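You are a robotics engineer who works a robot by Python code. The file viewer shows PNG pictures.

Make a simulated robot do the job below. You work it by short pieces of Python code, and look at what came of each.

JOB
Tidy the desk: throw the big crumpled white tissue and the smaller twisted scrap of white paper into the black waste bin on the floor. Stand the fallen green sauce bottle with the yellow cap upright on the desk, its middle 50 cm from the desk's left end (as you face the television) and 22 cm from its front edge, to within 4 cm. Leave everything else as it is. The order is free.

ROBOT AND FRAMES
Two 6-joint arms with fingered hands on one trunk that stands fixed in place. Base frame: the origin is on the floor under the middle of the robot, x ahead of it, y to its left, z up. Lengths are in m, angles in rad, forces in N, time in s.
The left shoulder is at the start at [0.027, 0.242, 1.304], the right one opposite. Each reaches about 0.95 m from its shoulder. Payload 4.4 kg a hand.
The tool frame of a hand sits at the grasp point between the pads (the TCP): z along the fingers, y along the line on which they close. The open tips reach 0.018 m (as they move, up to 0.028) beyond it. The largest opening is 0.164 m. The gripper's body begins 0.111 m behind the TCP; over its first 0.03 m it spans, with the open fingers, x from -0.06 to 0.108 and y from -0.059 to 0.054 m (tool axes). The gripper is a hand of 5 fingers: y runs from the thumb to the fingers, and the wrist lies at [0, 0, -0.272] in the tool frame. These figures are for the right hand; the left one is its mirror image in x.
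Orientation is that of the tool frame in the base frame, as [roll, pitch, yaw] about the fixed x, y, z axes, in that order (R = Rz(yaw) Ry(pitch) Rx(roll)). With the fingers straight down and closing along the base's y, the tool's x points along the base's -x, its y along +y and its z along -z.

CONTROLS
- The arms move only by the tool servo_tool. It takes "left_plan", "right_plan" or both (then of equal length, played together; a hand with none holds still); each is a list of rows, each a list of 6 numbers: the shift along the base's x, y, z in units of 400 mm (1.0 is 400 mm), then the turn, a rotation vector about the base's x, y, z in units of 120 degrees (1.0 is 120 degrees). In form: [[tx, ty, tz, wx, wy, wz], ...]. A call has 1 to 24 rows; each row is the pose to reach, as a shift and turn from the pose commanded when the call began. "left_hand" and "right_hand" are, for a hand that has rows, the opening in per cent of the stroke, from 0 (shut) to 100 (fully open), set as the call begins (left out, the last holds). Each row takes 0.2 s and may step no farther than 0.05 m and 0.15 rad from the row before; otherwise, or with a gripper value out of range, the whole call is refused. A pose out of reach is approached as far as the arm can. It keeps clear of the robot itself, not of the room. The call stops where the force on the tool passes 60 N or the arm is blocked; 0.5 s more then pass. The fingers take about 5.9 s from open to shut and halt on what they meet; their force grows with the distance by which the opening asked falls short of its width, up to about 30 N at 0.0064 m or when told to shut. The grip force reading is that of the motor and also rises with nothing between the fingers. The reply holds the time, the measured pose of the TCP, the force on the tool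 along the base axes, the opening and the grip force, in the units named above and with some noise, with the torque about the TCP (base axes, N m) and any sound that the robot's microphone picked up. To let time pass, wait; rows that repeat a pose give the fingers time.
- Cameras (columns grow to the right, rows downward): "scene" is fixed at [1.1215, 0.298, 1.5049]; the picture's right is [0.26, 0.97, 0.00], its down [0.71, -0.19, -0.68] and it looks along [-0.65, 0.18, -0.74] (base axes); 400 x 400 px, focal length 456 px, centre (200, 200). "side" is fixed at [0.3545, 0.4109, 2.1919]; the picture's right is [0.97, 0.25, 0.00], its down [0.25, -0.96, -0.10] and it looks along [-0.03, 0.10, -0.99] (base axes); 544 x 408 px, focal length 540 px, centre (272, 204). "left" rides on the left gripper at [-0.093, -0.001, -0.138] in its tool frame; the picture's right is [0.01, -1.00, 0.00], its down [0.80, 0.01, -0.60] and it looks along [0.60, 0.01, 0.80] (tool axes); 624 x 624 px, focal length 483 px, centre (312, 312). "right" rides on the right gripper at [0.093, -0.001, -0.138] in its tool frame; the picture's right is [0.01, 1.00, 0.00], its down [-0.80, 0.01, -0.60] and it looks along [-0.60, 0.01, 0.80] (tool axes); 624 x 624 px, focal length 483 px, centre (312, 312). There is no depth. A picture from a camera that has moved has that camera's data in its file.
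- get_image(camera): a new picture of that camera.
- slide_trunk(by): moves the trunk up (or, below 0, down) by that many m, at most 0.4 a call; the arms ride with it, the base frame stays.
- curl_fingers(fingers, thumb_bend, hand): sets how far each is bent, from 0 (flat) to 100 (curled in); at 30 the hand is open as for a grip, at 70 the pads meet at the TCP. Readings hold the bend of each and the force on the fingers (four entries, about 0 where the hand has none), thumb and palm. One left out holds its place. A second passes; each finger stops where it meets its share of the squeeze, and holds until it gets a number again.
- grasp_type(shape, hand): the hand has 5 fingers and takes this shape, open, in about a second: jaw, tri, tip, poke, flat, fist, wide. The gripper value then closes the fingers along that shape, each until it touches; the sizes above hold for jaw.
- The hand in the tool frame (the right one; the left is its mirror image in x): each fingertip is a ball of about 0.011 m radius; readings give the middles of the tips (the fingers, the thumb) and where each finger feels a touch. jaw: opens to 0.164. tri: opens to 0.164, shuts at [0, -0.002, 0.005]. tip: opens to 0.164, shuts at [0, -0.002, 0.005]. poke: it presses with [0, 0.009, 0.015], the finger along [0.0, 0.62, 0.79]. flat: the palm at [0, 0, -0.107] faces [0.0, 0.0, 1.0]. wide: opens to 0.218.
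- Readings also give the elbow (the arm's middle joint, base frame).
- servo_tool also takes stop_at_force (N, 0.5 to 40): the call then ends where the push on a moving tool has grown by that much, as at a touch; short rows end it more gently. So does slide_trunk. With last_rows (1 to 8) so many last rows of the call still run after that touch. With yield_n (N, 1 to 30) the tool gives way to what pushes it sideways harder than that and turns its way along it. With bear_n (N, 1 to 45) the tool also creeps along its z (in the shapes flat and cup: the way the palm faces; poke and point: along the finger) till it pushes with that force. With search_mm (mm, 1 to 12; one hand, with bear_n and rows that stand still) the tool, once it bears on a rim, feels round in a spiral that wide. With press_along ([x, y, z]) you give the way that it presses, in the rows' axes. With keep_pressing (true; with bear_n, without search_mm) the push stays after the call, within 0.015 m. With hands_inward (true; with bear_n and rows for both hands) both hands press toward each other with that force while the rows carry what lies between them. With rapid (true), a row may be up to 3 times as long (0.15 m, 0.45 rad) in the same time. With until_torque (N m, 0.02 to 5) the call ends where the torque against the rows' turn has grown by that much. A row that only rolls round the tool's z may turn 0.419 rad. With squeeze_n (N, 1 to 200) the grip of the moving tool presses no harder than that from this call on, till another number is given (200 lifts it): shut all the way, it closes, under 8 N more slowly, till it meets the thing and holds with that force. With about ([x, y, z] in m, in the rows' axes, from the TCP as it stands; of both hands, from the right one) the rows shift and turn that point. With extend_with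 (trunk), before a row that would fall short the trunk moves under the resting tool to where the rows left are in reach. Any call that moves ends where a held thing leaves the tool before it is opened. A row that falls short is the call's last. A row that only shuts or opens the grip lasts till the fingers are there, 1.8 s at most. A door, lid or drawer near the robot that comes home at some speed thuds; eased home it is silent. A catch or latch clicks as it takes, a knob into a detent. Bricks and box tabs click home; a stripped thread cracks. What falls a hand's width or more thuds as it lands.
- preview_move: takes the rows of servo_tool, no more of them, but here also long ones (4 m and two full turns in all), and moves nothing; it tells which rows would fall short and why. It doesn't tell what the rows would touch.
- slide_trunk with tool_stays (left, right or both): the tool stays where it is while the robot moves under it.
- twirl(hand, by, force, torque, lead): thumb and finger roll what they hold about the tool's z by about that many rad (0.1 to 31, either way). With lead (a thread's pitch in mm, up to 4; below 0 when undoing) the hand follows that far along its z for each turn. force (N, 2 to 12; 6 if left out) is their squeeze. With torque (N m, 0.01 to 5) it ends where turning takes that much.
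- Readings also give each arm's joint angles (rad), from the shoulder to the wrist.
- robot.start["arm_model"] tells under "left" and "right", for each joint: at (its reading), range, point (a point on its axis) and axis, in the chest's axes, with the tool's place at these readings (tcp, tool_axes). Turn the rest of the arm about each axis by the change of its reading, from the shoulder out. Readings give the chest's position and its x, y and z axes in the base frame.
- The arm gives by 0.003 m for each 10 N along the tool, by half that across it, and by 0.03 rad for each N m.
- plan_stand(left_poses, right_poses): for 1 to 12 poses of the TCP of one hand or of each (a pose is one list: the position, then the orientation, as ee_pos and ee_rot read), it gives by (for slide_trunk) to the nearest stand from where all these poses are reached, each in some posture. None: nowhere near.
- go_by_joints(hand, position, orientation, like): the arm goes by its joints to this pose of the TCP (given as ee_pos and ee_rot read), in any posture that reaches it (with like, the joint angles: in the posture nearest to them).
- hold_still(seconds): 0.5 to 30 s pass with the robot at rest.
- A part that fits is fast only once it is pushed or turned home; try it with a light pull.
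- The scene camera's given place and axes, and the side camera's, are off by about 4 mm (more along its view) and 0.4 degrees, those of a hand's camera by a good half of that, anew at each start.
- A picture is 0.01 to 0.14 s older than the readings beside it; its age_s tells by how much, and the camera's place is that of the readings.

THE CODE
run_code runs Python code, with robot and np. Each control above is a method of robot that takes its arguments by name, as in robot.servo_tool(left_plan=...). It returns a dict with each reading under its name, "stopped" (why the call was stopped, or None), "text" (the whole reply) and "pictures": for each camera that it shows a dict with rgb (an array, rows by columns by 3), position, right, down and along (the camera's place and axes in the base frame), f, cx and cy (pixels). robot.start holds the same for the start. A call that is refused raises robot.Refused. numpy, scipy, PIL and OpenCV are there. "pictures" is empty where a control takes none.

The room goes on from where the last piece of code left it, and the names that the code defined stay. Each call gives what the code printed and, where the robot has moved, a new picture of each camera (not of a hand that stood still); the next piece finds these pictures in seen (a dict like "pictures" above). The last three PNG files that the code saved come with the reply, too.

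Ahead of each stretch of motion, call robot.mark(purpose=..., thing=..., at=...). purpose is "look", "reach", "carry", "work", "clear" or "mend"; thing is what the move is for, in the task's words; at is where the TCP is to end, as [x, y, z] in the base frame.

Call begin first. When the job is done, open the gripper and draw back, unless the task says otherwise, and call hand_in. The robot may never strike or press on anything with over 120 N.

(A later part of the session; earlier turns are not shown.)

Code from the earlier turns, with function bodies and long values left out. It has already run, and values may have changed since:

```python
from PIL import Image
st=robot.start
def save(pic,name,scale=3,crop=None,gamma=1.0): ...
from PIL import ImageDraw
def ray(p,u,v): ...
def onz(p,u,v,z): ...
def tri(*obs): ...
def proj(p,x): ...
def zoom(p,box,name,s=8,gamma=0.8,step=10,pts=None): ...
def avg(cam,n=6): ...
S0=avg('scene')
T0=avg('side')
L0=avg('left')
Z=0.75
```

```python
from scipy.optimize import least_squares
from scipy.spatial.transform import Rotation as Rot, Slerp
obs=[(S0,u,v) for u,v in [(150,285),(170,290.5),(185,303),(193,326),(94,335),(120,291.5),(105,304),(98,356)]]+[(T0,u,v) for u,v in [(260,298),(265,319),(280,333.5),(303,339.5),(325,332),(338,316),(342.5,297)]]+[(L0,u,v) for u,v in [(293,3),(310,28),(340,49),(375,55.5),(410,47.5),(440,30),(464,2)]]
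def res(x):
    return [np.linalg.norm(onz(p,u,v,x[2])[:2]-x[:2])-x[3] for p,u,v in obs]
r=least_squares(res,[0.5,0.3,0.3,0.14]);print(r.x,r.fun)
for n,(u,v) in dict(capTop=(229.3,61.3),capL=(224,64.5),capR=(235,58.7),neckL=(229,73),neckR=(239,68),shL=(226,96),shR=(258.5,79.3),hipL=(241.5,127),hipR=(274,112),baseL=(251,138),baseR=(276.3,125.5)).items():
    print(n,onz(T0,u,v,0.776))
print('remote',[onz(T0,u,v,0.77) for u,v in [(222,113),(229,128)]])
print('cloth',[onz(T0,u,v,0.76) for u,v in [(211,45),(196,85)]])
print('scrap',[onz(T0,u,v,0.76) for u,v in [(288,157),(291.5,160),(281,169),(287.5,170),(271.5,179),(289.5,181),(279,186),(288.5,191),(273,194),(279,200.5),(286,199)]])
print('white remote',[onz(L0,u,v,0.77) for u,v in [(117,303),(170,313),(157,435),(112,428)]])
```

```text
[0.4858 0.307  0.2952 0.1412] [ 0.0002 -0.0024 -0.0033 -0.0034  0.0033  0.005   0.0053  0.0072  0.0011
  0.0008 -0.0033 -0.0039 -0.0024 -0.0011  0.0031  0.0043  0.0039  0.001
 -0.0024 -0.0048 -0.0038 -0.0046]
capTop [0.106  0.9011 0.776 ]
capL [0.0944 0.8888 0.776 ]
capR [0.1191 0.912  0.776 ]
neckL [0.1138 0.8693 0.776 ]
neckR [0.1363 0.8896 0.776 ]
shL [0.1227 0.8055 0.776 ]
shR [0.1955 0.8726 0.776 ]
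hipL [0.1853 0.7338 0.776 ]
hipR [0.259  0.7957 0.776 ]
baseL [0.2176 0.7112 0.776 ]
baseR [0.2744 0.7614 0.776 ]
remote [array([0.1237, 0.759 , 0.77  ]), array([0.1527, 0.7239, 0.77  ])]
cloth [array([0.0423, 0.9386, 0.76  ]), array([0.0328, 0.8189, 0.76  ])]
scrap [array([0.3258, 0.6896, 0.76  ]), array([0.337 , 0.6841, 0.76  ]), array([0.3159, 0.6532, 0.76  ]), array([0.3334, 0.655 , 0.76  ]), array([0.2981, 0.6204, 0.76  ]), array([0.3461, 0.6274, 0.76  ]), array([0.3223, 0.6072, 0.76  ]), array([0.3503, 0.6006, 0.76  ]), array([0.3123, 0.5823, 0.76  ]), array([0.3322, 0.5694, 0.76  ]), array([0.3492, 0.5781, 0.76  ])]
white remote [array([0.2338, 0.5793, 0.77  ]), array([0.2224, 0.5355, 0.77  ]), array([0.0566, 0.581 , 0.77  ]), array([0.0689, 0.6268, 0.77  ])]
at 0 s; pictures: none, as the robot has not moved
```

```python
import cv2
AM=st['arm_model']['left']
q0=np.array(AM['at']);PT=np.array(AM['point']);AX=np.array(AM['axis']);RG=np.array(AM['range'])
CH=dict(p=np.array(st['chest position']),R=np.array(st['chest axes']).T)
def fk(q,dz=0,full=False):
    R=np.eye(3);t=np.zeros(3);pts=[]
    for i in range(7):
        pts.append(R@PT[i]+t)
        if i==2: continue
        Ri=Rot.from_rotvec(AX[i]/np.linalg.norm(AX[i])*(q[i]-q0[i])).as_matrix()
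        t=R@(PT[i]-Ri@PT[i])+t;R=R@Ri
    c=CH['p']+[0,0,dz]
    p=CH['R']@(R@np.array(AM['tcp'])+t)+c;Rt=CH['R']@R@np.array(AM['tool_axes']).T
    if full: return p,Rt,np.array([CH['R']@x+c for x in pts])
    return p,Rt
print(fk(q0,full=True))
IDX=[0,1,3,4,5,6]
def ik(p,R,qs,dz=0):
    def f(x):
        q=np.zeros(7);q[IDX]=x;pp,RR=fk(q,dz)
        return np.r_[pp-p,0.3*Rot.from_matrix(RR@R.T).as_rotvec()]
    x0=np.clip(np.array(qs)[IDX],RG[IDX,0]+1e-4,RG[IDX,1]-1e-4)
    r=least_squares(f,x0,bounds=(RG[IDX,0],RG[IDX,1]));q=np.zeros(7);q[IDX]=r.x
    return q,np.linalg.norm(r.fun)
RD=np.diag([-1.,1,-1])
def Rz(d): return Rot.from_euler('z',d,degrees=True).as_matrix()
im=T0['rgb'];m=((im[...,2]/(im[...,0]+1))>0.72).astype(np.uint8);mm=np.zeros_like(m);mm[166:224,299:366]=m[166:224,299:366];mm[215:,:317]=0
n,lab,stt,cen=cv2.connectedComponentsWithStats(mm);k=1+np.argmax(stt[1:,4]);vs,us=np.nonzero(lab==k)
TP=np.array([onz(T0,u+.5,v+.5,0.755) for u,v in zip(us,vs)]);print('tissue centre',TP.mean(0))
for yaw in range(-90,91,10):
    y=Rz(yaw)@[0,1,0];d=(TP-TP.mean(0))@y;print(yaw,round(d.min(),3),round(d.max(),3),round(np.ptp(d),3))
for name,p,R in [('tissue',[.472,.615,.78],Rz(30)@RD),('tissue hi',[.472,.615,.9],Rz(30)@RD),('bin hi',[.486,.307,.87],RD),('bin',[.486,.307,.55],RD),('bin',[.486,.307,.50],RD),('scrap',[.33,.63,.78],Rz(-90)@RD),('scrap hi',[.33,.63,.88],Rz(-90)@RD)]:
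    q,e=ik(np.array(p),R,q0);print(name,q,round(e,4),fk(q,full=True)[2][3])
```

```text
(array([0.3788, 0.405 , 0.9745]), array([[-1.    ,  0.0005,  0.0038],
       [ 0.0005,  1.    ,  0.0004],
       [-0.0038,  0.0004, -1.    ]]), array([[0.0226, 0.1706, 1.303 ],
       [0.0265, 0.2424, 1.3033],
       [0.0408, 0.3318, 1.2481],
       [0.1046, 0.5388, 1.1243],
       [0.205 , 0.5105, 1.1558],
       [0.3777, 0.4049, 1.2465],
       [0.3779, 0.4049, 1.1916]]))
tissue centre [0.4692 0.6233 0.755 ]
-90 -0.085 0.081 0.165
-80 -0.084 0.075 0.159
-70 -0.081 0.068 0.149
-60 -0.075 0.064 0.139
-50 -0.067 0.07 0.137
-40 -0.071 0.074 0.145
-30 -0.075 0.077 0.152
-20 -0.077 0.077 0.154
-10 -0.078 0.074 0.152
0 -0.076 0.07 0.146
10 -0.073 0.066 0.139
20 -0.067 0.062 0.129
30 -0.063 0.063 0.126
40 -0.07 0.062 0.132
50 -0.077 0.067 0.144
60 -0.082 0.074 0.155
70 -0.084 0.08 0.163
80 -0.083 0.083 0.166
90 -0.081 0.085 0.165
tissue [ 0.382   0.8254  0.      0.9686  0.7805 -1.5051  1.7732] 0.0 [0.1712 0.492  1.0953]
tissue hi [ 0.3754  0.9987  0.      1.2196  0.9433 -1.7226  1.9092] 0.0 [0.1568 0.5305 1.1406]
bin hi [ 0.3606  0.3721  0.      1.7273  0.4389 -2.0071  1.758 ] 0.0192 [0.1806 0.3608 1.0055]
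bin [ 0.4637  0.1749  0.      0.6251  0.2133 -1.0753  1.5267] 0.0 [0.2138 0.2885 1.0037]
bin [ 0.6207  0.1625  0.      0.1763  0.264  -0.7578  1.4649] 0.0172 [0.2612 0.2741 1.0351]
scrap [-0.1104  1.0553  0.      1.4206  1.0776 -1.3835 -0.1658] 0.0 [0.0209 0.5507 1.1271]
scrap hi [-0.2004  1.3457  0.      1.5931  1.3479 -1.3751 -0.0378] 0.0 [0.0125 0.5878 1.2222]
at 0 s; pictures: none, as the robot has not moved
```

```python
from scipy.interpolate import CubicSpline, PchipInterpolator
last=st
def pose():
    return np.array(last['left_ee_pos']),Rot.from_euler('xyz',last['left_ee_rot']).as_matrix()
def show(r):
    print('stopped:',r['stopped'])
    print('\n'.join(l for l in r['text'].split('\n') if not l.startswith('right_') and not l.startswith('chest axes')))
def path(wps,v=0.04,w=0.12,start=None,nmin=2):
    p0,R0=start if start else pose()
    ps=[p0]+[np.array(a,float) for a,b in wps];Rs=[R0]
    for a,b in wps: Rs.append(Rs[-1] if b is None else b)
    s=[0]
    for i in range(1,len(ps)):
        s.append(s[-1]+max(np.linalg.norm(ps[i]-ps[i-1])/v,Rot.from_matrix(Rs[i]@Rs[i-1].T).magnitude()/w,1e-3))
    sp=PchipInterpolator(s,np.array(ps));sl=Slerp(s,Rot.from_matrix(Rs))
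    u=np.linspace(0,s[-1],600);pp=sp(u);rr=sl(u)
    c=np.r_[0,np.cumsum(np.maximum(np.linalg.norm(np.diff(pp,axis=0),axis=1)/v,(rr[1:]*rr[:-1].inv()).magnitude()/w)+1e-9)]
    n=nmin
    while True:
        wt=np.array([min(1,(i+1)/2.5,(n-i)/3.0) for i in range(n)])
        if wt.sum()>=c[-1]:break
        n+=1
    uu=np.interp(np.cumsum(wt)/wt.sum()*c[-1],c,u)
    return [(sp(x),sl(min(x,s[-1])).as_matrix()) for x in uu]
def rows_of(pl,start=None):
    p0,R0=start if start else pose()
    return [[float(x) for x in np.r_[(p-p0)/0.4,Rot.from_matrix(R@R0.T).as_rotvec()/np.radians(120)]] for p,R in pl]
def check(pl,q=None,dz=0):
    q=np.array(last['left_joint angles']) if q is None else q
    for p,R in pl:
        q,e=ik(p,R,q,dz);print(p,q.round(2),round(e,4),'elbow',fk(q,dz,full=True)[2][3].round(2))
    return q
def go(pl,**kw):
    global last
    last=robot.servo_tool(left_plan=rows_of(pl),**kw);show(last);return last
RT=Rz(30)@RD
pl=path([([0.45,0.575,0.93],Rz(24)@RD),([0.469,0.622,0.85],RT)])
print(len(pl),robot.preview_move(left_plan=rows_of(pl))['text'])
robot.mark(purpose='reach',thing='big crumpled white tissue',at=[0.469,0.622,0.775])
go(pl)
```

```text
9 every row is in reach
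left fingertips at the last pose, as now bent (base frame): [[0.457, 0.723, 0.845], [0.432, 0.709, 0.845], [0.408, 0.695, 0.845], [0.383, 0.68, 0.845], [0.515, 0.537, 0.848]]
stopped: None
clock: 3.1
left_ee_pos: [0.4671, 0.6197, 0.853]
left_ee_rot: [3.136, -0.001, -2.619]
left_ft_force: [-0.2, -0.2, 0.3]
left_ft_torque: [0.02, 0.0, -0.03]
left_grip_width: 0.1641
left_grip_force: 0.1
left_shape: jaw
left_bend: [30.0, 30.0]
left_finger forces: [0.0, 0.0, 0.0, 0.0, 0.1, 0.0]
left_fingertips: [[-0.043, 0.0928, 0.0063], [-0.0147, 0.0931, 0.0066], [0.0133, 0.0932, 0.0067], [0.0432, 0.0931, 0.0066], [-0.0001, -0.0982, 0.0036]]
left_joint angles: [0.325, 0.958, 0.0, 1.197, 0.909, -1.646, 1.887]
left_elbow: [0.1455, 0.5226, 1.1241]
left joints allow a turn about the tool's z of: [4.887, -1.047]
trunk travel left (down, up): [-0.555, 0.187]
chest position: [0.0109, 0.0022, 1.3022]
at 3 s; pictures: scene, left, side
```

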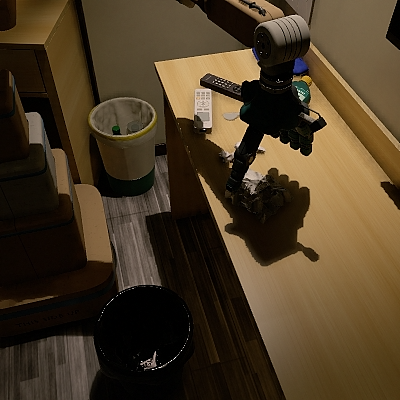

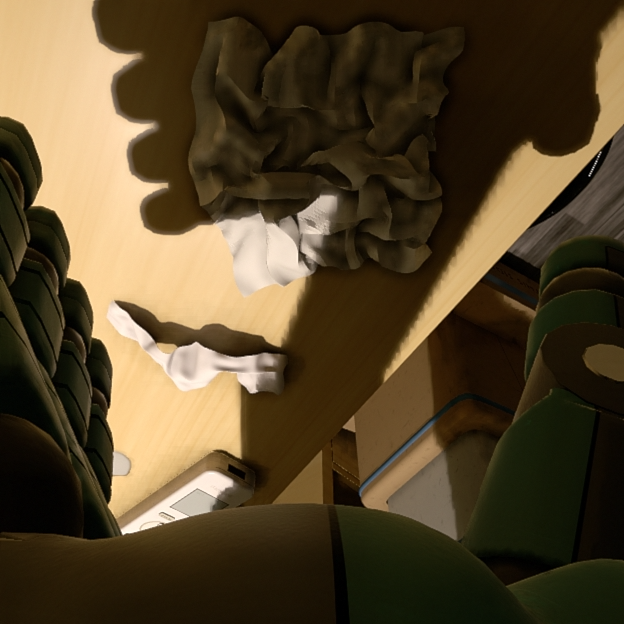

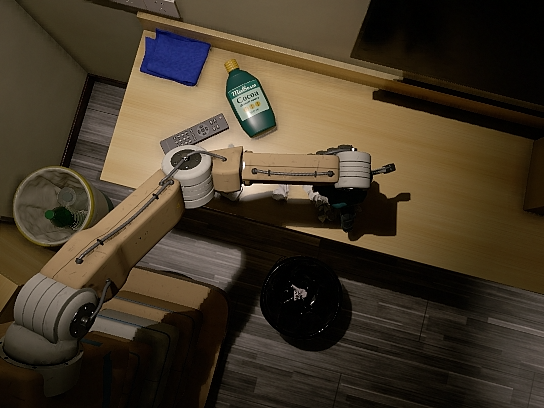

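```python
L1=avg('left');T1=avg('side');S1=avg('scene')
r=robot.get_image(camera='left');print(r['text'][:400])
print(tri((S0,247.5,167.5),(T0,302.3,187),(L1,244,297)),tri((S0,262.5,223.5),(T0,361.5,211),(L1,465,27)),tri((S0,224.5,197),(T0,322.5,222),(L1,424,268)),tri((S0,293.5,198.5),(T0,351.5,172.5),(L1,209,21)))
print('scrap',tri((S0,265,150.5),(T0,291,158.5),(L1,112,301)),tri((L0,104,203),(L1,279,392)),tri((L0,88,160),(L1,279,354)),tri((T0,271.5,179),(L1,185,391),(S0,235,145)))
c=np.array([0.469,0.622,0.75])
for uv in [(244,297),(465,27),(424,268),(209,21),(189,158),(443,190),(437,120),(380,23)]:
    print(uv,RT.T@(onz(L1,*uv,0.753)-c))
print('edge',onz(L1,624,127,.75),onz(L1,385,382,.75),onz(L1,272,503,.75))
zoom(L1,(80,0,500,420),'a.png',s=3,gamma=0.5,step=20)
zoom(T1,(240,240,370,370),'b.png',s=7,gamma=0.5)
```

```text
taken
(array([0.3825, 0.6198, 0.7525]), [0.0029, 0.002, 0.001]) (array([0.5547, 0.596 , 0.7499]), [0.0048, 0.0036, 0.0036]) (array([0.4567, 0.5398, 0.7523]), [0.0044, 0.0047, 0.0034]) (array([0.5026, 0.6917, 0.7472]), [0.0059, 0.0028, 0.0038])
scrap (array([0.333 , 0.6873, 0.7471]), [0.0064, 0.0032, 0.0034]) (array([0.3242, 0.5686, 0.7594]), [0.0026, 0.0026]) (array([0.3501, 0.5793, 0.7476]), [0.0013, 0.0013]) (array([0.2952, 0.6196, 0.7545]), [0.0031, 0.005, 0.006])
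(244, 297) [ 0.0746  0.0417 -0.003 ]
(465, 27) [-0.0651 -0.0654 -0.003 ]
(424, 268) [ 0.0549 -0.0636 -0.003 ]
(209, 21) [-0.0682  0.0431 -0.003 ]
(189, 158) [-0.0099  0.0611 -0.003 ]
(443, 190) [ 0.0078 -0.0673 -0.003 ]
(437, 120) [-0.0271 -0.0591 -0.003 ]
(380, 23) [-0.0669 -0.0292 -0.003 ]
edge [0.5634 0.503  0.75  ] [0.3639 0.5043 0.75  ] [0.1896 0.5051 0.75  ]
at 3 s; pictures: a.png, b.png
```

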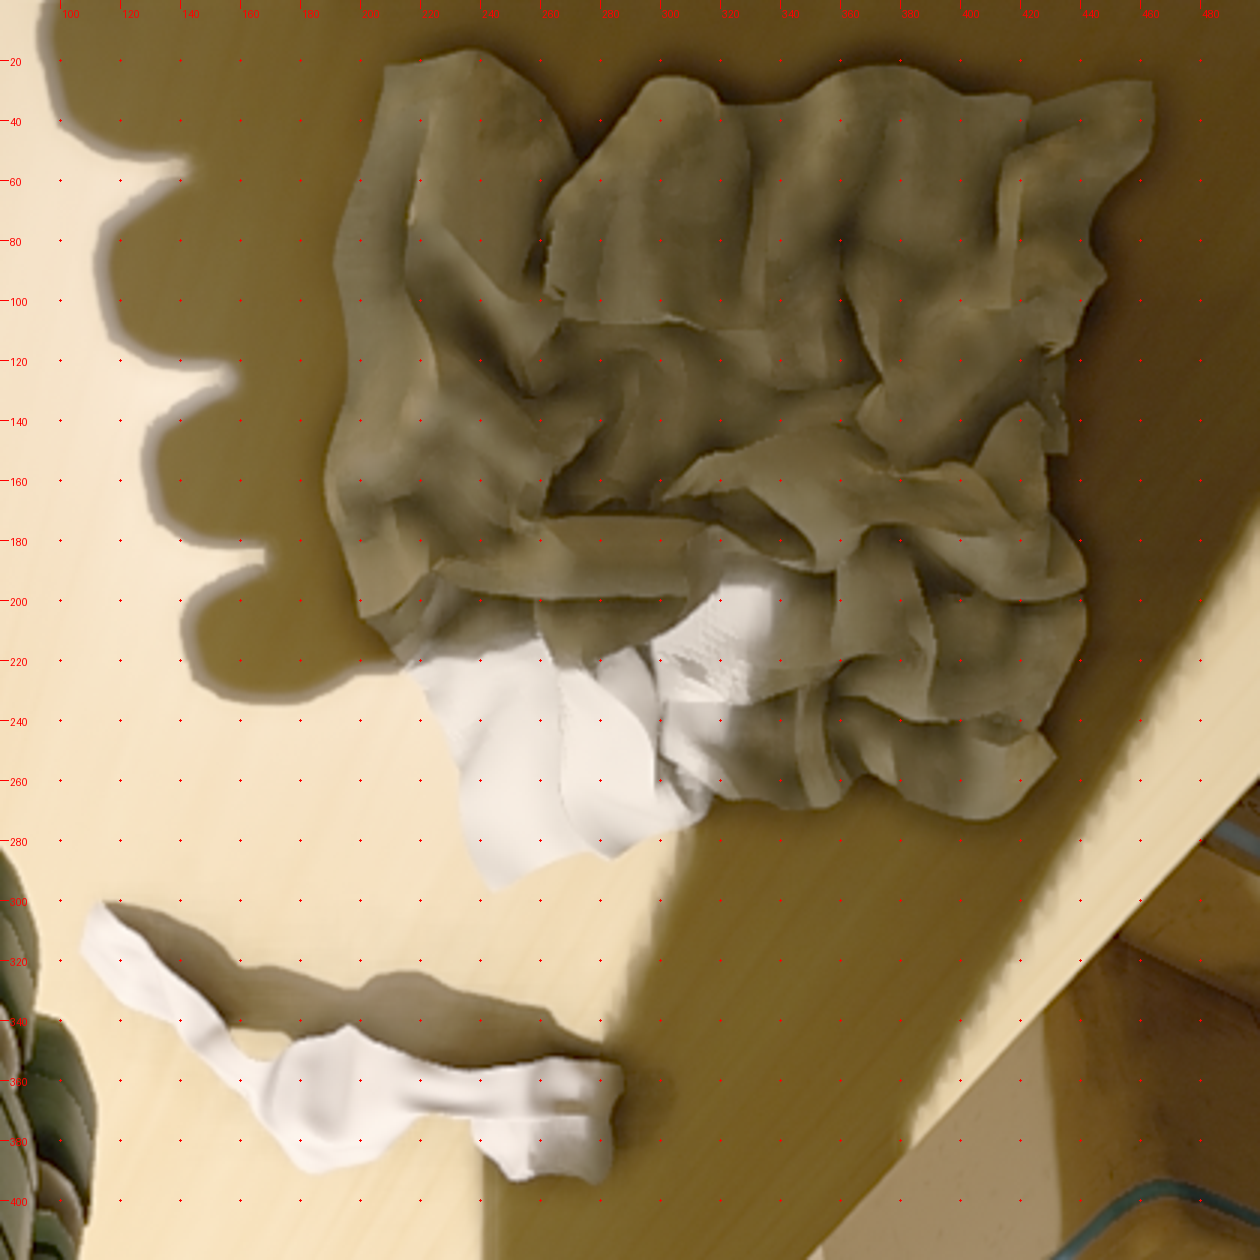

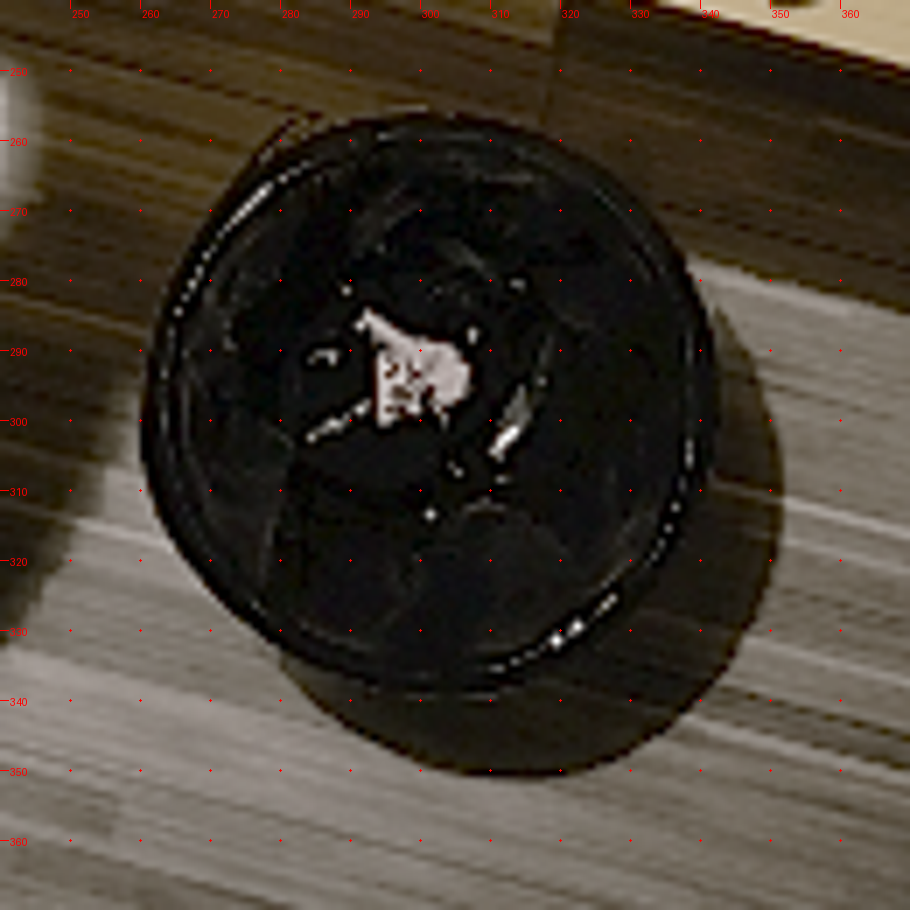

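```python
robot.mark(purpose='reach',thing='big crumpled white tissue',at=[0.470,0.621,0.771])
go(path([([0.470,0.621,0.782],RT)],v=0.03),left_hand=92)
go([(np.array([0.470,0.621,z]),RT) for z in np.arange(0.780,0.763,-0.002)],stop_at_force=2.0)
```

```text
stopped: None
clock: 4.5
left_ee_pos: [0.4702, 0.6226, 0.7798]
left_ee_rot: [-3.14, 0.0, -2.618]
left_ft_force: [0.8, 0.1, -0.1]
left_ft_torque: [0.03, -0.04, 0.01]
left_grip_width: 0.1499
left_grip_force: 0.0
left_shape: jaw
left_bend: [33.0, 33.0]
left_finger forces: [0.0, 0.0, 0.0, 0.0, 0.0, 0.0]
left_fingertips: [[-0.0425, 0.0866, 0.0063], [-0.0139, 0.0871, 0.006], [0.0146, 0.0871, 0.0061], [0.043, 0.0866, 0.0059], [-0.0001, -0.0893, 0.0042]]
left_joint angles: [0.349, 0.85, 0.0, 1.012, 0.812, -1.506, 1.784]
left_elbow: [0.1591, 0.4989, 1.0976]
left joints allow a turn about the tool's z of: [4.712, -1.222]
trunk travel left (down, up): [-0.555, 0.187]
chest position: [0.011, 0.0022, 1.3022]
stopped: stopped in row 9 (left hand): the force on the tool changed by as much as was asked; the commanded pose now lies on the row's line, as far along as the tool got
clock: 6.9
left_ee_pos: [0.4696, 0.6202, 0.7662]
left_ee_rot: [3.141, 0.002, -2.618]
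left_ft_force: [-0.3, -0.2, 0.6]
left_ft_torque: [-0.01, 0.03, -0.01]
left_grip_width: 0.1498
left_grip_force: 0.1
left_shape: jaw
left_bend: [33.0, 33.0]
left_finger forces: [0.2, 0.1, 0.2, 0.2, 0.3, 0.0]
left_fingertips: [[-0.0425, 0.0866, 0.0063], [-0.0139, 0.0871, 0.006], [0.0146, 0.0871, 0.0061], [0.043, 0.0866, 0.0059], [0.0, -0.0902, 0.0033]]
left_joint angles: [0.351, 0.831, 0.0, 0.984, 0.794, -1.482, 1.772]
left_elbow: [0.1653, 0.4936, 1.0935]
left joints allow a turn about the tool's z of: [4.712, -1.222]
trunk travel left (down, up): [-0.555, 0.187]
chest position: [0.0109, 0.0021, 1.3022]
stopped in row 9 (left hand): the force on the tool changed by as much as was asked; the commanded pose now lies on the row's line, as far along as the tool got
at 7 s; pictures: scene, left, side
```

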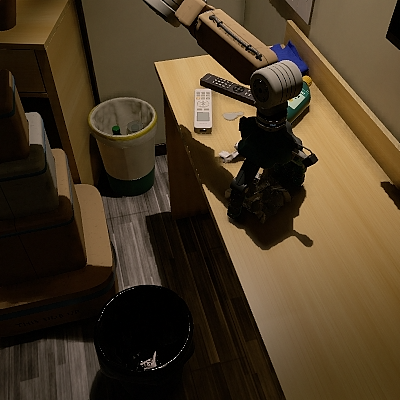

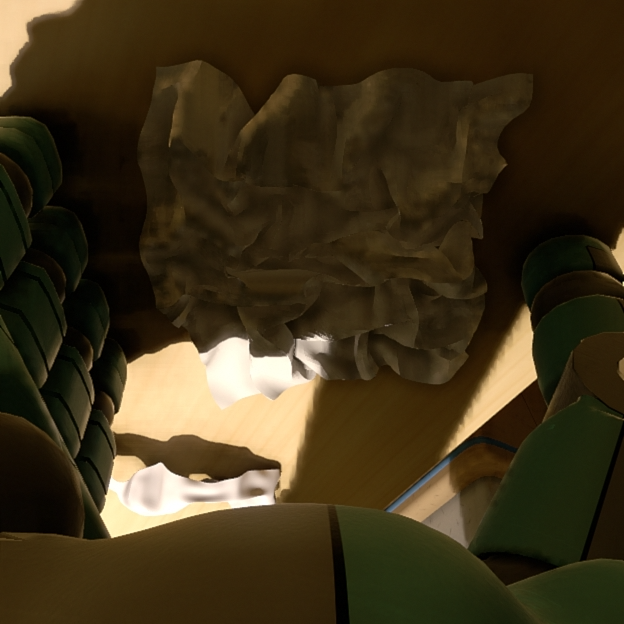

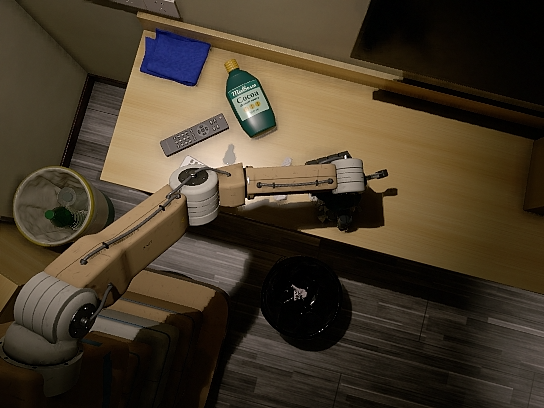

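```python
robot.mark(purpose='reach',thing='big crumpled white tissue',at=[0.470,0.621,0.772])
last=robot.servo_tool(left_plan=[[0]*6]*12,left_hand=45,bear_n=2.5,squeeze_n=12);show(last)
```

```text
stopped: None
clock: 10.6
left_ee_pos: [0.4699, 0.6197, 0.7704]
left_ee_rot: [-3.14, 0.002, -2.618]
left_ft_force: [1.6, -0.4, 1.2]
left_mean force: [0.07, -0.23, 2.97]
left_ft_torque: [0.02, 0.06, -0.03]
left_grip_width: 0.056
left_grip_force: 0.8
left_shape: jaw
left_bend: [58.0, 55.0]
left_finger forces: [0.0, 0.1, 0.4, 0.9, 0.1, 0.0]
left_fingertips: [[-0.0425, 0.0359, 0.0055], [-0.0144, 0.0359, 0.0065], [0.0138, 0.036, 0.006], [0.0425, 0.0361, 0.0064], [-0.0001, -0.0447, 0.0029]]
left_touch: [-, -, [0.0162, 0.0387, 0.0193], [0.0436, 0.0388, 0.019], -]
left_joint angles: [0.353, 0.834, 0.0, 0.986, 0.798, -1.485, 1.773]
left_elbow: [0.1603, 0.4943, 1.0911]
left joints allow a turn about the tool's z of: [4.712, -1.222]
trunk travel left (down, up): [-0.555, 0.187]
chest position: [0.0111, 0.0021, 1.3021]
at 11 s; pictures: scene, left, side
```

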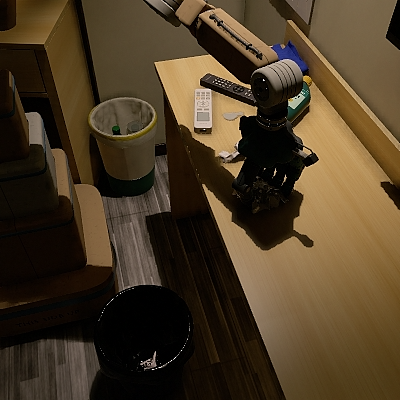

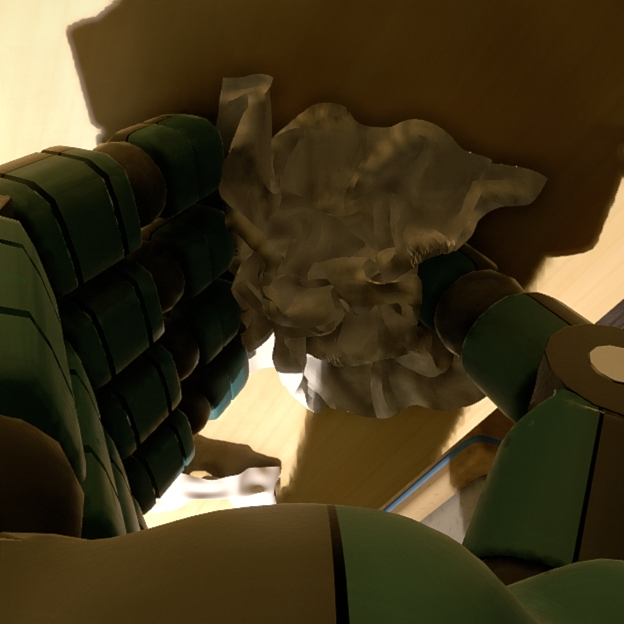

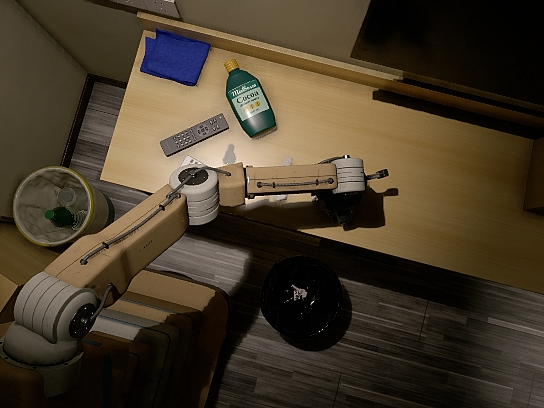

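```python
last=robot.servo_tool(left_plan=[[0]*6]*10,left_hand=0,bear_n=2.0,squeeze_n=12);show(last)
```

```text
stopped: None
clock: 13.6
left_ee_pos: [0.4691, 0.6203, 0.768]
left_ee_rot: [3.141, 0.0, -2.618]
left_ft_force: [0.6, 0.4, 2.1]
left_mean force: [-0.35, 0.33, 1.55]
left_ft_torque: [0.05, 0.05, 0.01]
left_grip_width: 0.0129
left_grip_force: 11.7
left_shape: jaw
left_bend: [70.0, 67.0]
left_finger forces: [0.0, 0.2, 0.4, 0.7, 0.1, 0.0]
left_fingertips: [[-0.0428, 0.0122, 0.0049], [-0.0133, 0.012, 0.0051], [0.0154, 0.0121, 0.0048], [0.0434, 0.0124, 0.0051], [-0.0003, -0.016, 0.0007]]
left_touch: [-, -, [0.0154, 0.0124, 0.0183], [0.044, 0.0115, 0.0181], -]
left_joint angles: [0.353, 0.833, 0.0, 0.983, 0.796, -1.484, 1.772]
left_elbow: [0.1644, 0.4963, 1.0946]
left joints allow a turn about the tool's z of: [4.712, -1.222]
trunk travel left (down, up): [-0.555, 0.187]
chest position: [0.011, 0.0021, 1.3022]
at 14 s; pictures: scene, left, side
```

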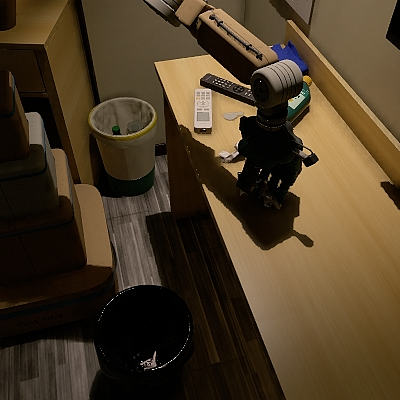

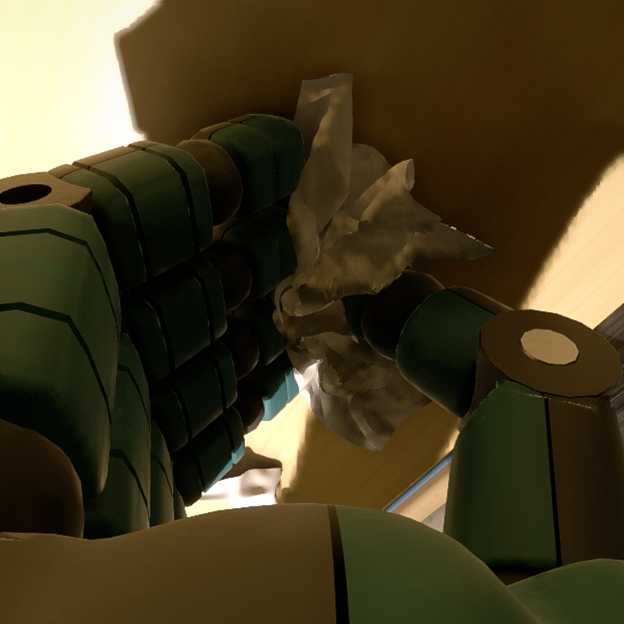

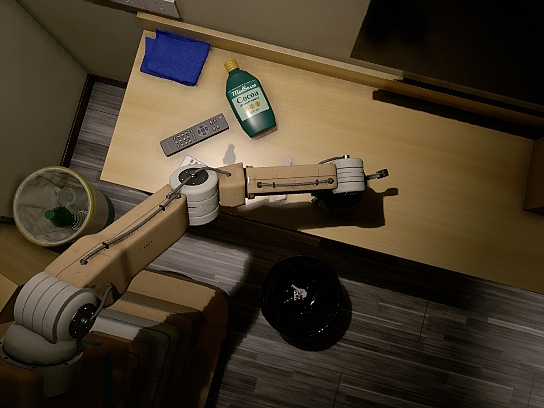

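```python
robot.mark(purpose='carry',thing='big crumpled white tissue',at=[0.484,0.312,0.535])
go(path([([0.470,0.617,0.80],RT),([0.472,0.585,0.84],Rz(26)@RD)],v=0.03))
pl=path([([0.480,0.44,0.835],Rz(10)@RD),([0.484,0.335,0.73],Rz(-5)@RD),([0.484,0.312,0.535],Rz(-25)@RD)],v=0.045)
check(pl);print(robot.preview_move(left_plan=rows_of(pl))['text'])
```

```text
stopped: None
clock: 15.2
left_ee_pos: [0.4706, 0.5859, 0.8408]
left_ee_rot: [-3.14, 0.006, -2.69]
left_ft_force: [0.0, 0.1, -0.3]
left_ft_torque: [-0.01, 0.0, 0.0]
left_grip_width: 0.0037
left_grip_force: 11.7
left_shape: jaw
left_bend: [71.0, 69.0]
left_finger forces: [0.1, 0.1, 0.0, 0.0, 0.0, 0.0]
left_fingertips: [[-0.0432, 0.0076, 0.0049], [-0.0145, 0.0086, 0.0049], [0.0139, 0.0081, 0.005], [0.043, 0.0077, 0.0052], [-0.0005, -0.013, 0.0015]]
left_joint angles: [0.302, 0.906, 0.0, 1.283, 0.873, -1.658, 1.885]
left_elbow: [0.1417, 0.5121, 1.1057]
left joints allow a turn about the tool's z of: [4.887, -1.047]
trunk travel left (down, up): [-0.555, 0.187]
chest position: [0.0109, 0.002, 1.3022]
[0.4719 0.5682 0.8407] [ 0.32  0.87  0.    1.29  0.84 -1.67  1.87] 0.0 elbow [0.15 0.51 1.1 ]
[0.4744 0.5327 0.8401] [ 0.31  0.82  0.    1.38  0.8  -1.72  1.88] 0.0 elbow [0.15 0.49 1.08]
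[0.4773 0.4883 0.8384] [ 0.31  0.74  0.    1.47  0.74 -1.78  1.87] 0.0 elbow [0.15 0.47 1.07]
[0.4798 0.444  0.8354] [ 0.31  0.65  0.    1.54  0.66 -1.83  1.83] 0.0 elbow [0.16 0.45 1.05]
[0.4816 0.403  0.8197] [ 0.31  0.54  0.    1.57  0.55 -1.86  1.76] 0.0 elbow [0.16 0.42 1.02]
[0.4829 0.3701 0.7899] [ 0.3   0.43  0.    1.55  0.44 -1.83  1.68] 0.0 elbow [0.16 0.38 1.01]
[0.4838 0.3446 0.7536] [ 0.29  0.34  0.    1.48  0.35 -1.76  1.59] 0.0 elbow [0.16 0.35 0.99]
[0.484  0.3306 0.7116] [ 0.29  0.28  0.    1.38  0.28 -1.66  1.48] 0.0 elbow [0.16 0.33 0.99]
[0.484  0.3223 0.6679] [ 0.3   0.24  0.    1.25  0.24 -1.53  1.37] 0.0 elbow [0.16 0.32 0.98]
[0.484  0.3165 0.6238] [ 0.33  0.21  0.    1.08  0.22 -1.39  1.27] 0.0 elbow [0.17 0.31 0.98]
[0.484  0.3131 0.5795] [ 0.38  0.19  0.    0.85  0.21 -1.22  1.18] 0.0 elbow [0.19 0.3  0.99]
[0.484  0.3121 0.5498] [ 0.46  0.18  0.    0.63  0.22 -1.08  1.11] 0.0 elbow [0.21 0.29 1.  ]
[0.484 0.312 0.535] [ 0.52  0.18  0.    0.47  0.24 -0.98  1.06] 0.0 elbow [0.23 0.29 1.01]
every row is in reach
left fingertips at the last pose, as now bent (base frame): [[0.528, 0.301, 0.529], [0.502, 0.313, 0.529], [0.476, 0.325, 0.529], [0.45, 0.337, 0.529], [0.48, 0.3, 0.533]]
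at 15 s; pictures: scene, left, side
```

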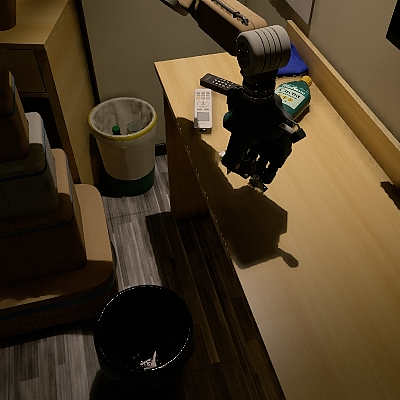

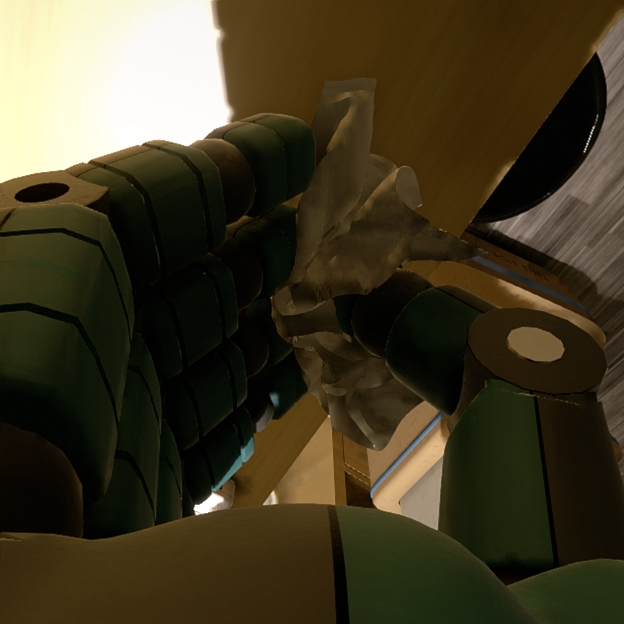

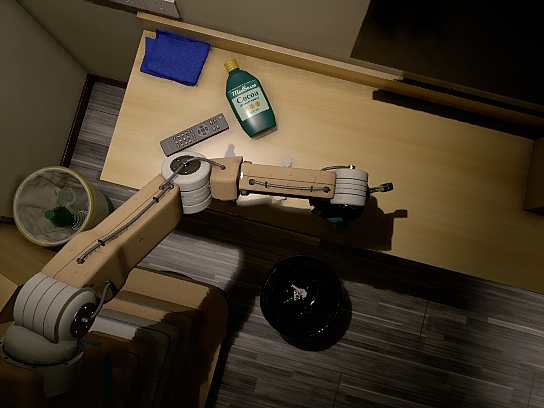

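```python
B0=np.array([0.246,0.736,0.776]);A=np.array([-0.647,0.762,0]);A/=np.linalg.norm(A);N=np.array([A[1],-A[0],0]);UP=np.array([0,0,1.])
def Rgr(t):
    t=np.radians(t);z=-np.cos(t)*UP-np.sin(t)*A;return np.c_[np.cross(N,z),N,z]
Rup=Rot.from_rotvec(N*np.pi/2).as_matrix();print(Rup@A)
for dz in (0,-0.08,-0.14):
  for t in (10,15):
    pg=B0+0.115*A;Rg=Rgr(t)
    qg,e=ik(pg,Rg,[0,1.2,0,1,1.1,-1.4,0.5],dz);q2,e2=ik(pg-0.08*Rg[:,2],Rg,qg,dz)
    print('dz',dz,'t',t,'grasp',qg.round(2),round(e,3),'pre',q2.round(2),round(e2,3),'wrist',fk(qg,dz,True)[2][5].round(3))
    for yaw in (-30,-50,-70,-90,-110):
        Rf=Rz(yaw)@Rup@Rg
        pp=path([(pg+[0.01,-0.02,0.05],Rg),([0.35,0.723,0.90],Rf),([0.35,0.723,0.865],Rf)],start=(pg,Rg))
        q=qg;em=0;dq=0;Q=[]
        for p,R in pp:
            qn,e=ik(p,R,q,dz);em=max(em,e);dq=max(dq,abs(qn-q).max());q=qn;Q.append(q)
        f=fk(q,dz,True)[2]
        print('   yaw',yaw,len(pp),q.round(2),'err',round(em,3),'dq',round(dq,2),'elbow',f[3].round(2),'wrist',f[5].round(2))
```

```text
[-0.  0.  1.]
dz 0 t 10 grasp [ 0.    1.17  0.    0.37  1.59 -1.28 -0.52] 0.0 pre [-0.26  1.35  0.    0.66  1.83 -1.31 -0.38] 0.0 wrist [0.141 0.86  1.044]
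   yaw -30 18 [ 0.09  0.5   0.    1.28 -0.88 -1.61  0.18] err 0.0 dq 0.25 elbow [0.08 0.41 1.  ] wrist [0.4  0.46 0.91]
   yaw -50 19 [-0.16  0.54  0.    1.54 -0.89 -1.31  0.15] err 0.0 dq 0.25 elbow [-0.01  0.42  1.  ] wrist [0.3  0.46 0.91]
   yaw -70 20 [-0.38  0.65  0.    1.65 -0.92 -0.96  0.26] err 0.0 dq 0.25 elbow [-0.08  0.45  1.04] wrist [0.22 0.49 0.91]
   yaw -90 22 [-0.54  0.8   0.    1.6  -1.19 -0.61  0.64] err 0.0 dq 0.32 elbow [-0.12  0.49  1.09] wrist [0.15 0.55 0.91]
   yaw -110 24 [-0.58  0.92  0.    1.4  -2.1  -0.48  1.6 ] err 0.002 dq 0.87 elbow [-0.12  0.51  1.12] wrist [0.1  0.63 0.91]
dz 0 t 15 grasp [ 0.1   1.17  0.    0.17  1.62 -1.33 -0.68] 0.009 pre [ 0.11  1.28  0.    0.14  1.63 -1.47 -0.69] 0.0 wrist [0.124 0.866 1.042]
   yaw -30 18 [ 0.08  0.53  0.    1.35 -0.76 -1.63  0.14] err 0.002 dq 0.44 elbow [0.08 0.42 1.  ] wrist [0.4  0.46 0.94]
   yaw -50 19 [-0.17  0.58  0.    1.61 -0.75 -1.34  0.09] err 0.002 dq 0.44 elbow [-0.01  0.44  1.01] wrist [0.31 0.46 0.94]
   yaw -70 20 [-0.4   0.7   0.    1.71 -0.74 -0.99  0.17] err 0.002 dq 0.45 elbow [-0.09  0.47  1.05] wrist [0.22 0.49 0.94]
   yaw -90 22 [-0.57  0.86  0.    1.66 -0.96 -0.6   0.49] err 0.002 dq 0.47 elbow [-0.13  0.5   1.11] wrist [0.15 0.55 0.94]
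   yaw -110 24 [-0.62  0.98  0.    1.47 -1.95 -0.39  1.51] err 0.004 dq 1.35 elbow [-0.13  0.53  1.14] wrist [0.1  0.63 0.94]
dz -0.08 t 10 grasp [-0.32  1.37  0.    0.75  1.86 -1.27 -0.32] 0.0 pre [-0.53  1.56  0.    0.82  2.14 -1.28 -0.34] 0.0 wrist [0.141 0.86  1.044]
   yaw -30 18 [-1.15  2.57  0.    1.94  0.87 -1.13  1.45] err 0.135 dq 0.33 elbow [0.22 0.48 1.37] wrist [0.3  0.51 1.06]
   yaw -50 19 [-1.15  2.57  0.    2.04  0.6  -1.21  1.48] err 0.108 dq 0.34 elbow [0.22 0.48 1.37] wrist [0.28 0.48 1.05]
   yaw -70 20 [-0.46  0.84  0.    1.89 -0.69 -1.13  0.18] err 0.042 dq 0.37 elbow [-0.1   0.5   1.01] wrist [0.22 0.49 0.91]
   yaw -90 22 [-0.68  1.05  0.    1.84 -0.89 -0.78  0.57] err 0.057 dq 0.43 elbow [-0.13  0.54  1.09] wrist [0.15 0.55 0.91]
   yaw -110 24 [-0.77  1.18  0.    1.64 -1.62 -0.56  1.35] err 0.07 dq 0.78 elbow [-0.13  0.55  1.14] wrist [0.1  0.63 0.91]
dz -0.08 t 15 grasp [-0.2   1.33  0.    0.57  1.87 -1.37 -0.45] 0.0 pre [-0.35  1.48  0.    0.61  2.06 -1.43 -0.45] 0.0 wrist [0.126 0.877 1.039]
   yaw -30 18 [-1.15  2.57  0.    1.92  0.89 -1.07  1.43] err 0.12 dq 0.4 elbow [0.22 0.48 1.37] wrist [0.3  0.51 1.06]
   yaw -50 19 [-1.15  2.57  0.    2.02  0.61 -1.14  1.47] err 0.091 dq 0.45 elbow [0.22 0.48 1.37] wrist [0.28 0.49 1.05]
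   yaw -70 20 [-0.48  0.93  0.    1.94 -0.52 -1.17  0.15] err 0.046 dq 0.5 elbow [-0.09  0.52  1.03] wrist [0.22 0.49 0.94]
   yaw -90 22 [-0.71  1.15  0.    1.88 -0.72 -0.78  0.52] err 0.061 dq 0.54 elbow [-0.12  0.55  1.12] wrist [0.15 0.55 0.94]
   yaw -110 24 [-0.83  1.27  0.    1.68 -1.46 -0.53  1.29] err 0.072 dq 1.29 elbow [-0.12  0.57  1.17] wrist [0.1  0.63 0.94]
dz -0.14 t 10 grasp [-0.52  1.53  0.    0.87  2.09 -1.24 -0.29] 0.0 pre [-0.87  1.78  0.    0.86  2.55 -1.23 -0.43] 0.0 wrist [0.141 0.86  1.044]
   yaw -30 18 [-1.09  2.57  0.    1.95  0.91 -1.23  1.38] err 0.103 dq 0.35 elbow [0.22 0.48 1.33] wrist [0.31 0.5  1.01]
   yaw -50 19 [-1.15  2.57  0.    2.05  0.58 -1.31  1.49] err 0.065 dq 0.35 elbow [0.22 0.48 1.31] wrist [0.27 0.48 0.99]
   yaw -70 20 [-0.52  1.07  0.    2.04 -0.51 -1.28  0.22] err 0.073 dq 0.36 elbow [-0.09  0.55  1.01] wrist [0.22 0.49 0.91]
   yaw -90 22 [-0.83  1.36  0.    1.98 -0.74 -0.96  0.71] err 0.093 dq 0.36 elbow [-0.1   0.58  1.13] wrist [0.15 0.55 0.91]
   yaw -110 24 [-0.99  1.49  0.    1.77 -1.33 -0.79  1.35] err 0.113 dq 0.64 elbow [-0.09  0.58  1.18] wrist [0.1  0.63 0.91]
dz -0.14 t 15 grasp [-0.41  1.48  0.    0.73  2.09 -1.35 -0.39] 0.0 pre [-0.56  1.63  0.    0.68  2.31 -1.42 -0.45] 0.0 wrist [0.126 0.877 1.039]
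   yaw -30 18 [-1.07  2.57  0.    1.94  0.96 -1.16  1.35] err 0.089 dq 0.43 elbow [0.22 0.47 1.33] wrist [0.32 0.5  1.02]
   yaw -50 19 [-1.15  2.57  0.    2.03  0.6  -1.24  1.48] err 0.059 dq 0.43 elbow [0.22 0.48 1.31] wrist [0.28 0.48 0.99]
   yaw -70 20 [-1.15  2.28  0.    2.1   0.07 -1.33  1.34] err 0.077 dq 0.42 elbow [0.15 0.54 1.3 ] wrist [0.21 0.5  0.98]
   yaw -90 22 [-0.91  1.54  0.    2.01 -0.6  -0.99  0.81] err 0.097 dq 0.43 elbow [-0.07  0.59  1.18] wrist [0.15 0.55 0.94]
   yaw -110 24 [-1.14  1.71  0.    1.8  -1.19 -0.88  1.43] err 0.117 dq 0.98 elbow [-0.04  0.59  1.23] wrist [0.1  0.63 0.94]
at 15 s; pictures: none, as the robot has not moved
```

```python
def Ry(d): return Rot.from_euler('y',d,degrees=True).as_matrix()
RB=Rz(8)@Ry(-20)@RD
pl=path([([0.480,0.45,0.835],Rz(18)@Ry(-4)@RD),([0.484,0.345,0.73],Rz(13)@Ry(-10)@RD),([0.484,0.324,0.475],RB)],v=0.045)
check(pl[-4:]);t=robot.preview_move(left_plan=rows_of(pl))['text'];print(t)
if t.startswith('every'):
    robot.mark(purpose='carry',thing='big crumpled white tissue',at=[0.484,0.324,0.475])
    go(pl)
```

```text
[0.484  0.3262 0.5648] [ 0.16  0.16  0.    1.08  0.13 -0.94  1.72] 0.0 elbow [0.11 0.3  0.96]
[0.484  0.3245 0.5199] [ 0.23  0.15  0.    0.83  0.13 -0.72  1.7 ] 0.0 elbow [0.13 0.29 0.97]
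[0.484  0.3241 0.49  ] [ 0.32  0.15  0.    0.57  0.16 -0.54  1.67] 0.0 elbow [0.16 0.29 0.98]
[0.484 0.324 0.475] [ 0.43  0.15  0.    0.3   0.22 -0.37  1.61] 0.0 elbow [0.2  0.28 1.  ]
every row is in reach
left fingertips at the last pose, as now bent (base frame): [[0.527, 0.338, 0.483], [0.5, 0.334, 0.473], [0.473, 0.33, 0.464], [0.446, 0.326, 0.454], [0.488, 0.311, 0.473]]
stopped: None
clock: 21.9
left_ee_pos: [0.4867, 0.3218, 0.4725]
left_ee_rot: [-3.137, 0.339, -3.004]
left_ft_force: [0.2, 0.6, -0.7]
left_ft_torque: [-0.03, 0.0, 0.0]
left_grip_width: 0.0031
left_grip_force: 12.3
left_shape: jaw
left_bend: [71.0, 69.0]
left_finger forces: [0.0, 0.0, 0.0, 0.0, 0.0, 0.1]
left_fingertips: [[-0.0428, 0.0079, 0.0057], [-0.0142, 0.0078, 0.0065], [0.014, 0.0083, 0.0057], [0.0428, 0.0079, 0.0059], [-0.0005, -0.013, 0.0015]]
left_joint angles: [0.398, 0.145, 0.0, 0.365, 0.215, -0.405, 1.614]
left_elbow: [0.1938, 0.2807, 0.9928]
left joints allow a turn about the tool's z of: [4.538, -1.571]
trunk travel left (down, up): [-0.555, 0.187]
chest position: [0.0115, -0.0005, 1.3026]
at 22 s; pictures: scene, left, side
```

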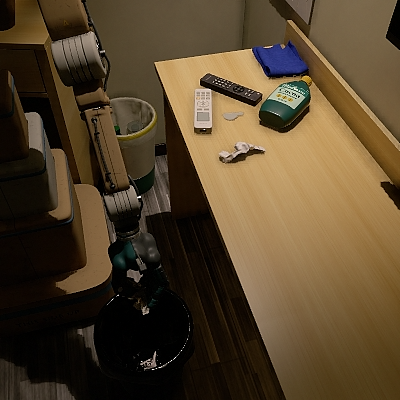

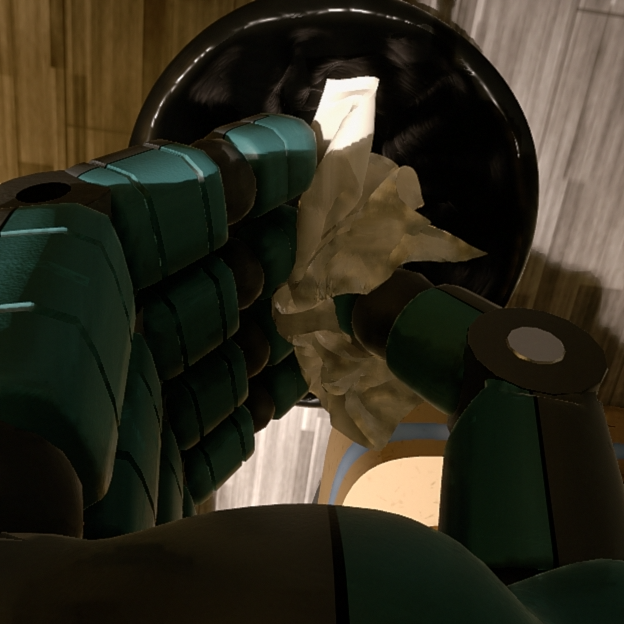

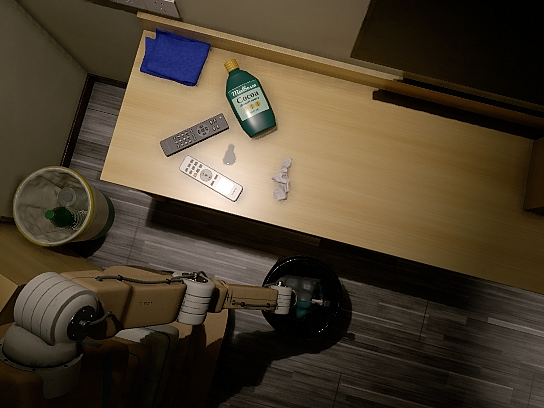

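```python
L2=seen['left']
obs2=obs+[(L2,u,v) for u,v in [(130,142),(160,72),(210,22),(255,0),(415,0),(470,38),(520,105),(540,195),(530,260),(508,305),(310,407)]]
r=least_squares(lambda x:[np.linalg.norm(onz(p,u,v,x[2])[:2]-x[:2])-x[3] for p,u,v in obs2],[0.5,0.3,0.3,0.14]);print(r.x,abs(r.fun).max())
BIN=r.x
T2=avg('side');S2=avg('scene')
if np.linalg.norm(BIN[:2]-[0.488,0.307])<0.02:
    robot.mark(purpose='clear',thing='big crumpled white tissue',at=[0.484,0.324,0.475])
    last=robot.servo_tool(left_plan=[[0]*6]*3,left_hand=55);show(last)
```

```text
[0.4883 0.3085 0.2989 0.1421] 0.007106617210622168
stopped: None
clock: 27.4
left_ee_pos: [0.4873, 0.323, 0.4717]
left_ee_rot: [-3.138, 0.339, -3.0]
left_ft_force: [0.5, 0.6, -0.4]
left_mean force: [0.15, -0.02, 0.19]
left_ft_torque: [-0.01, -0.03, 0.02]
left_grip_width: 0.0891
left_grip_force: 0.0
left_shape: jaw
left_bend: [48.0, 48.0]
left_finger forces: [0.1, 0.0, 0.0, 0.1, 0.0, 0.0]
left_fingertips: [[-0.0428, 0.057, 0.0072], [-0.014, 0.056, 0.0073], [0.0133, 0.056, 0.007], [0.0437, 0.0557, 0.0069], [0.0007, -0.0594, 0.0024]]
left_joint angles: [0.405, 0.147, 0.0, 0.354, 0.215, -0.403, 1.616]
left_elbow: [0.1967, 0.2815, 0.9933]
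left joints allow a turn about the tool's z of: [4.538, -1.571]
trunk travel left (down, up): [-0.555, 0.187]
chest position: [0.0112, -0.0004, 1.3026]
at 27 s; pictures: scene, left, side
```

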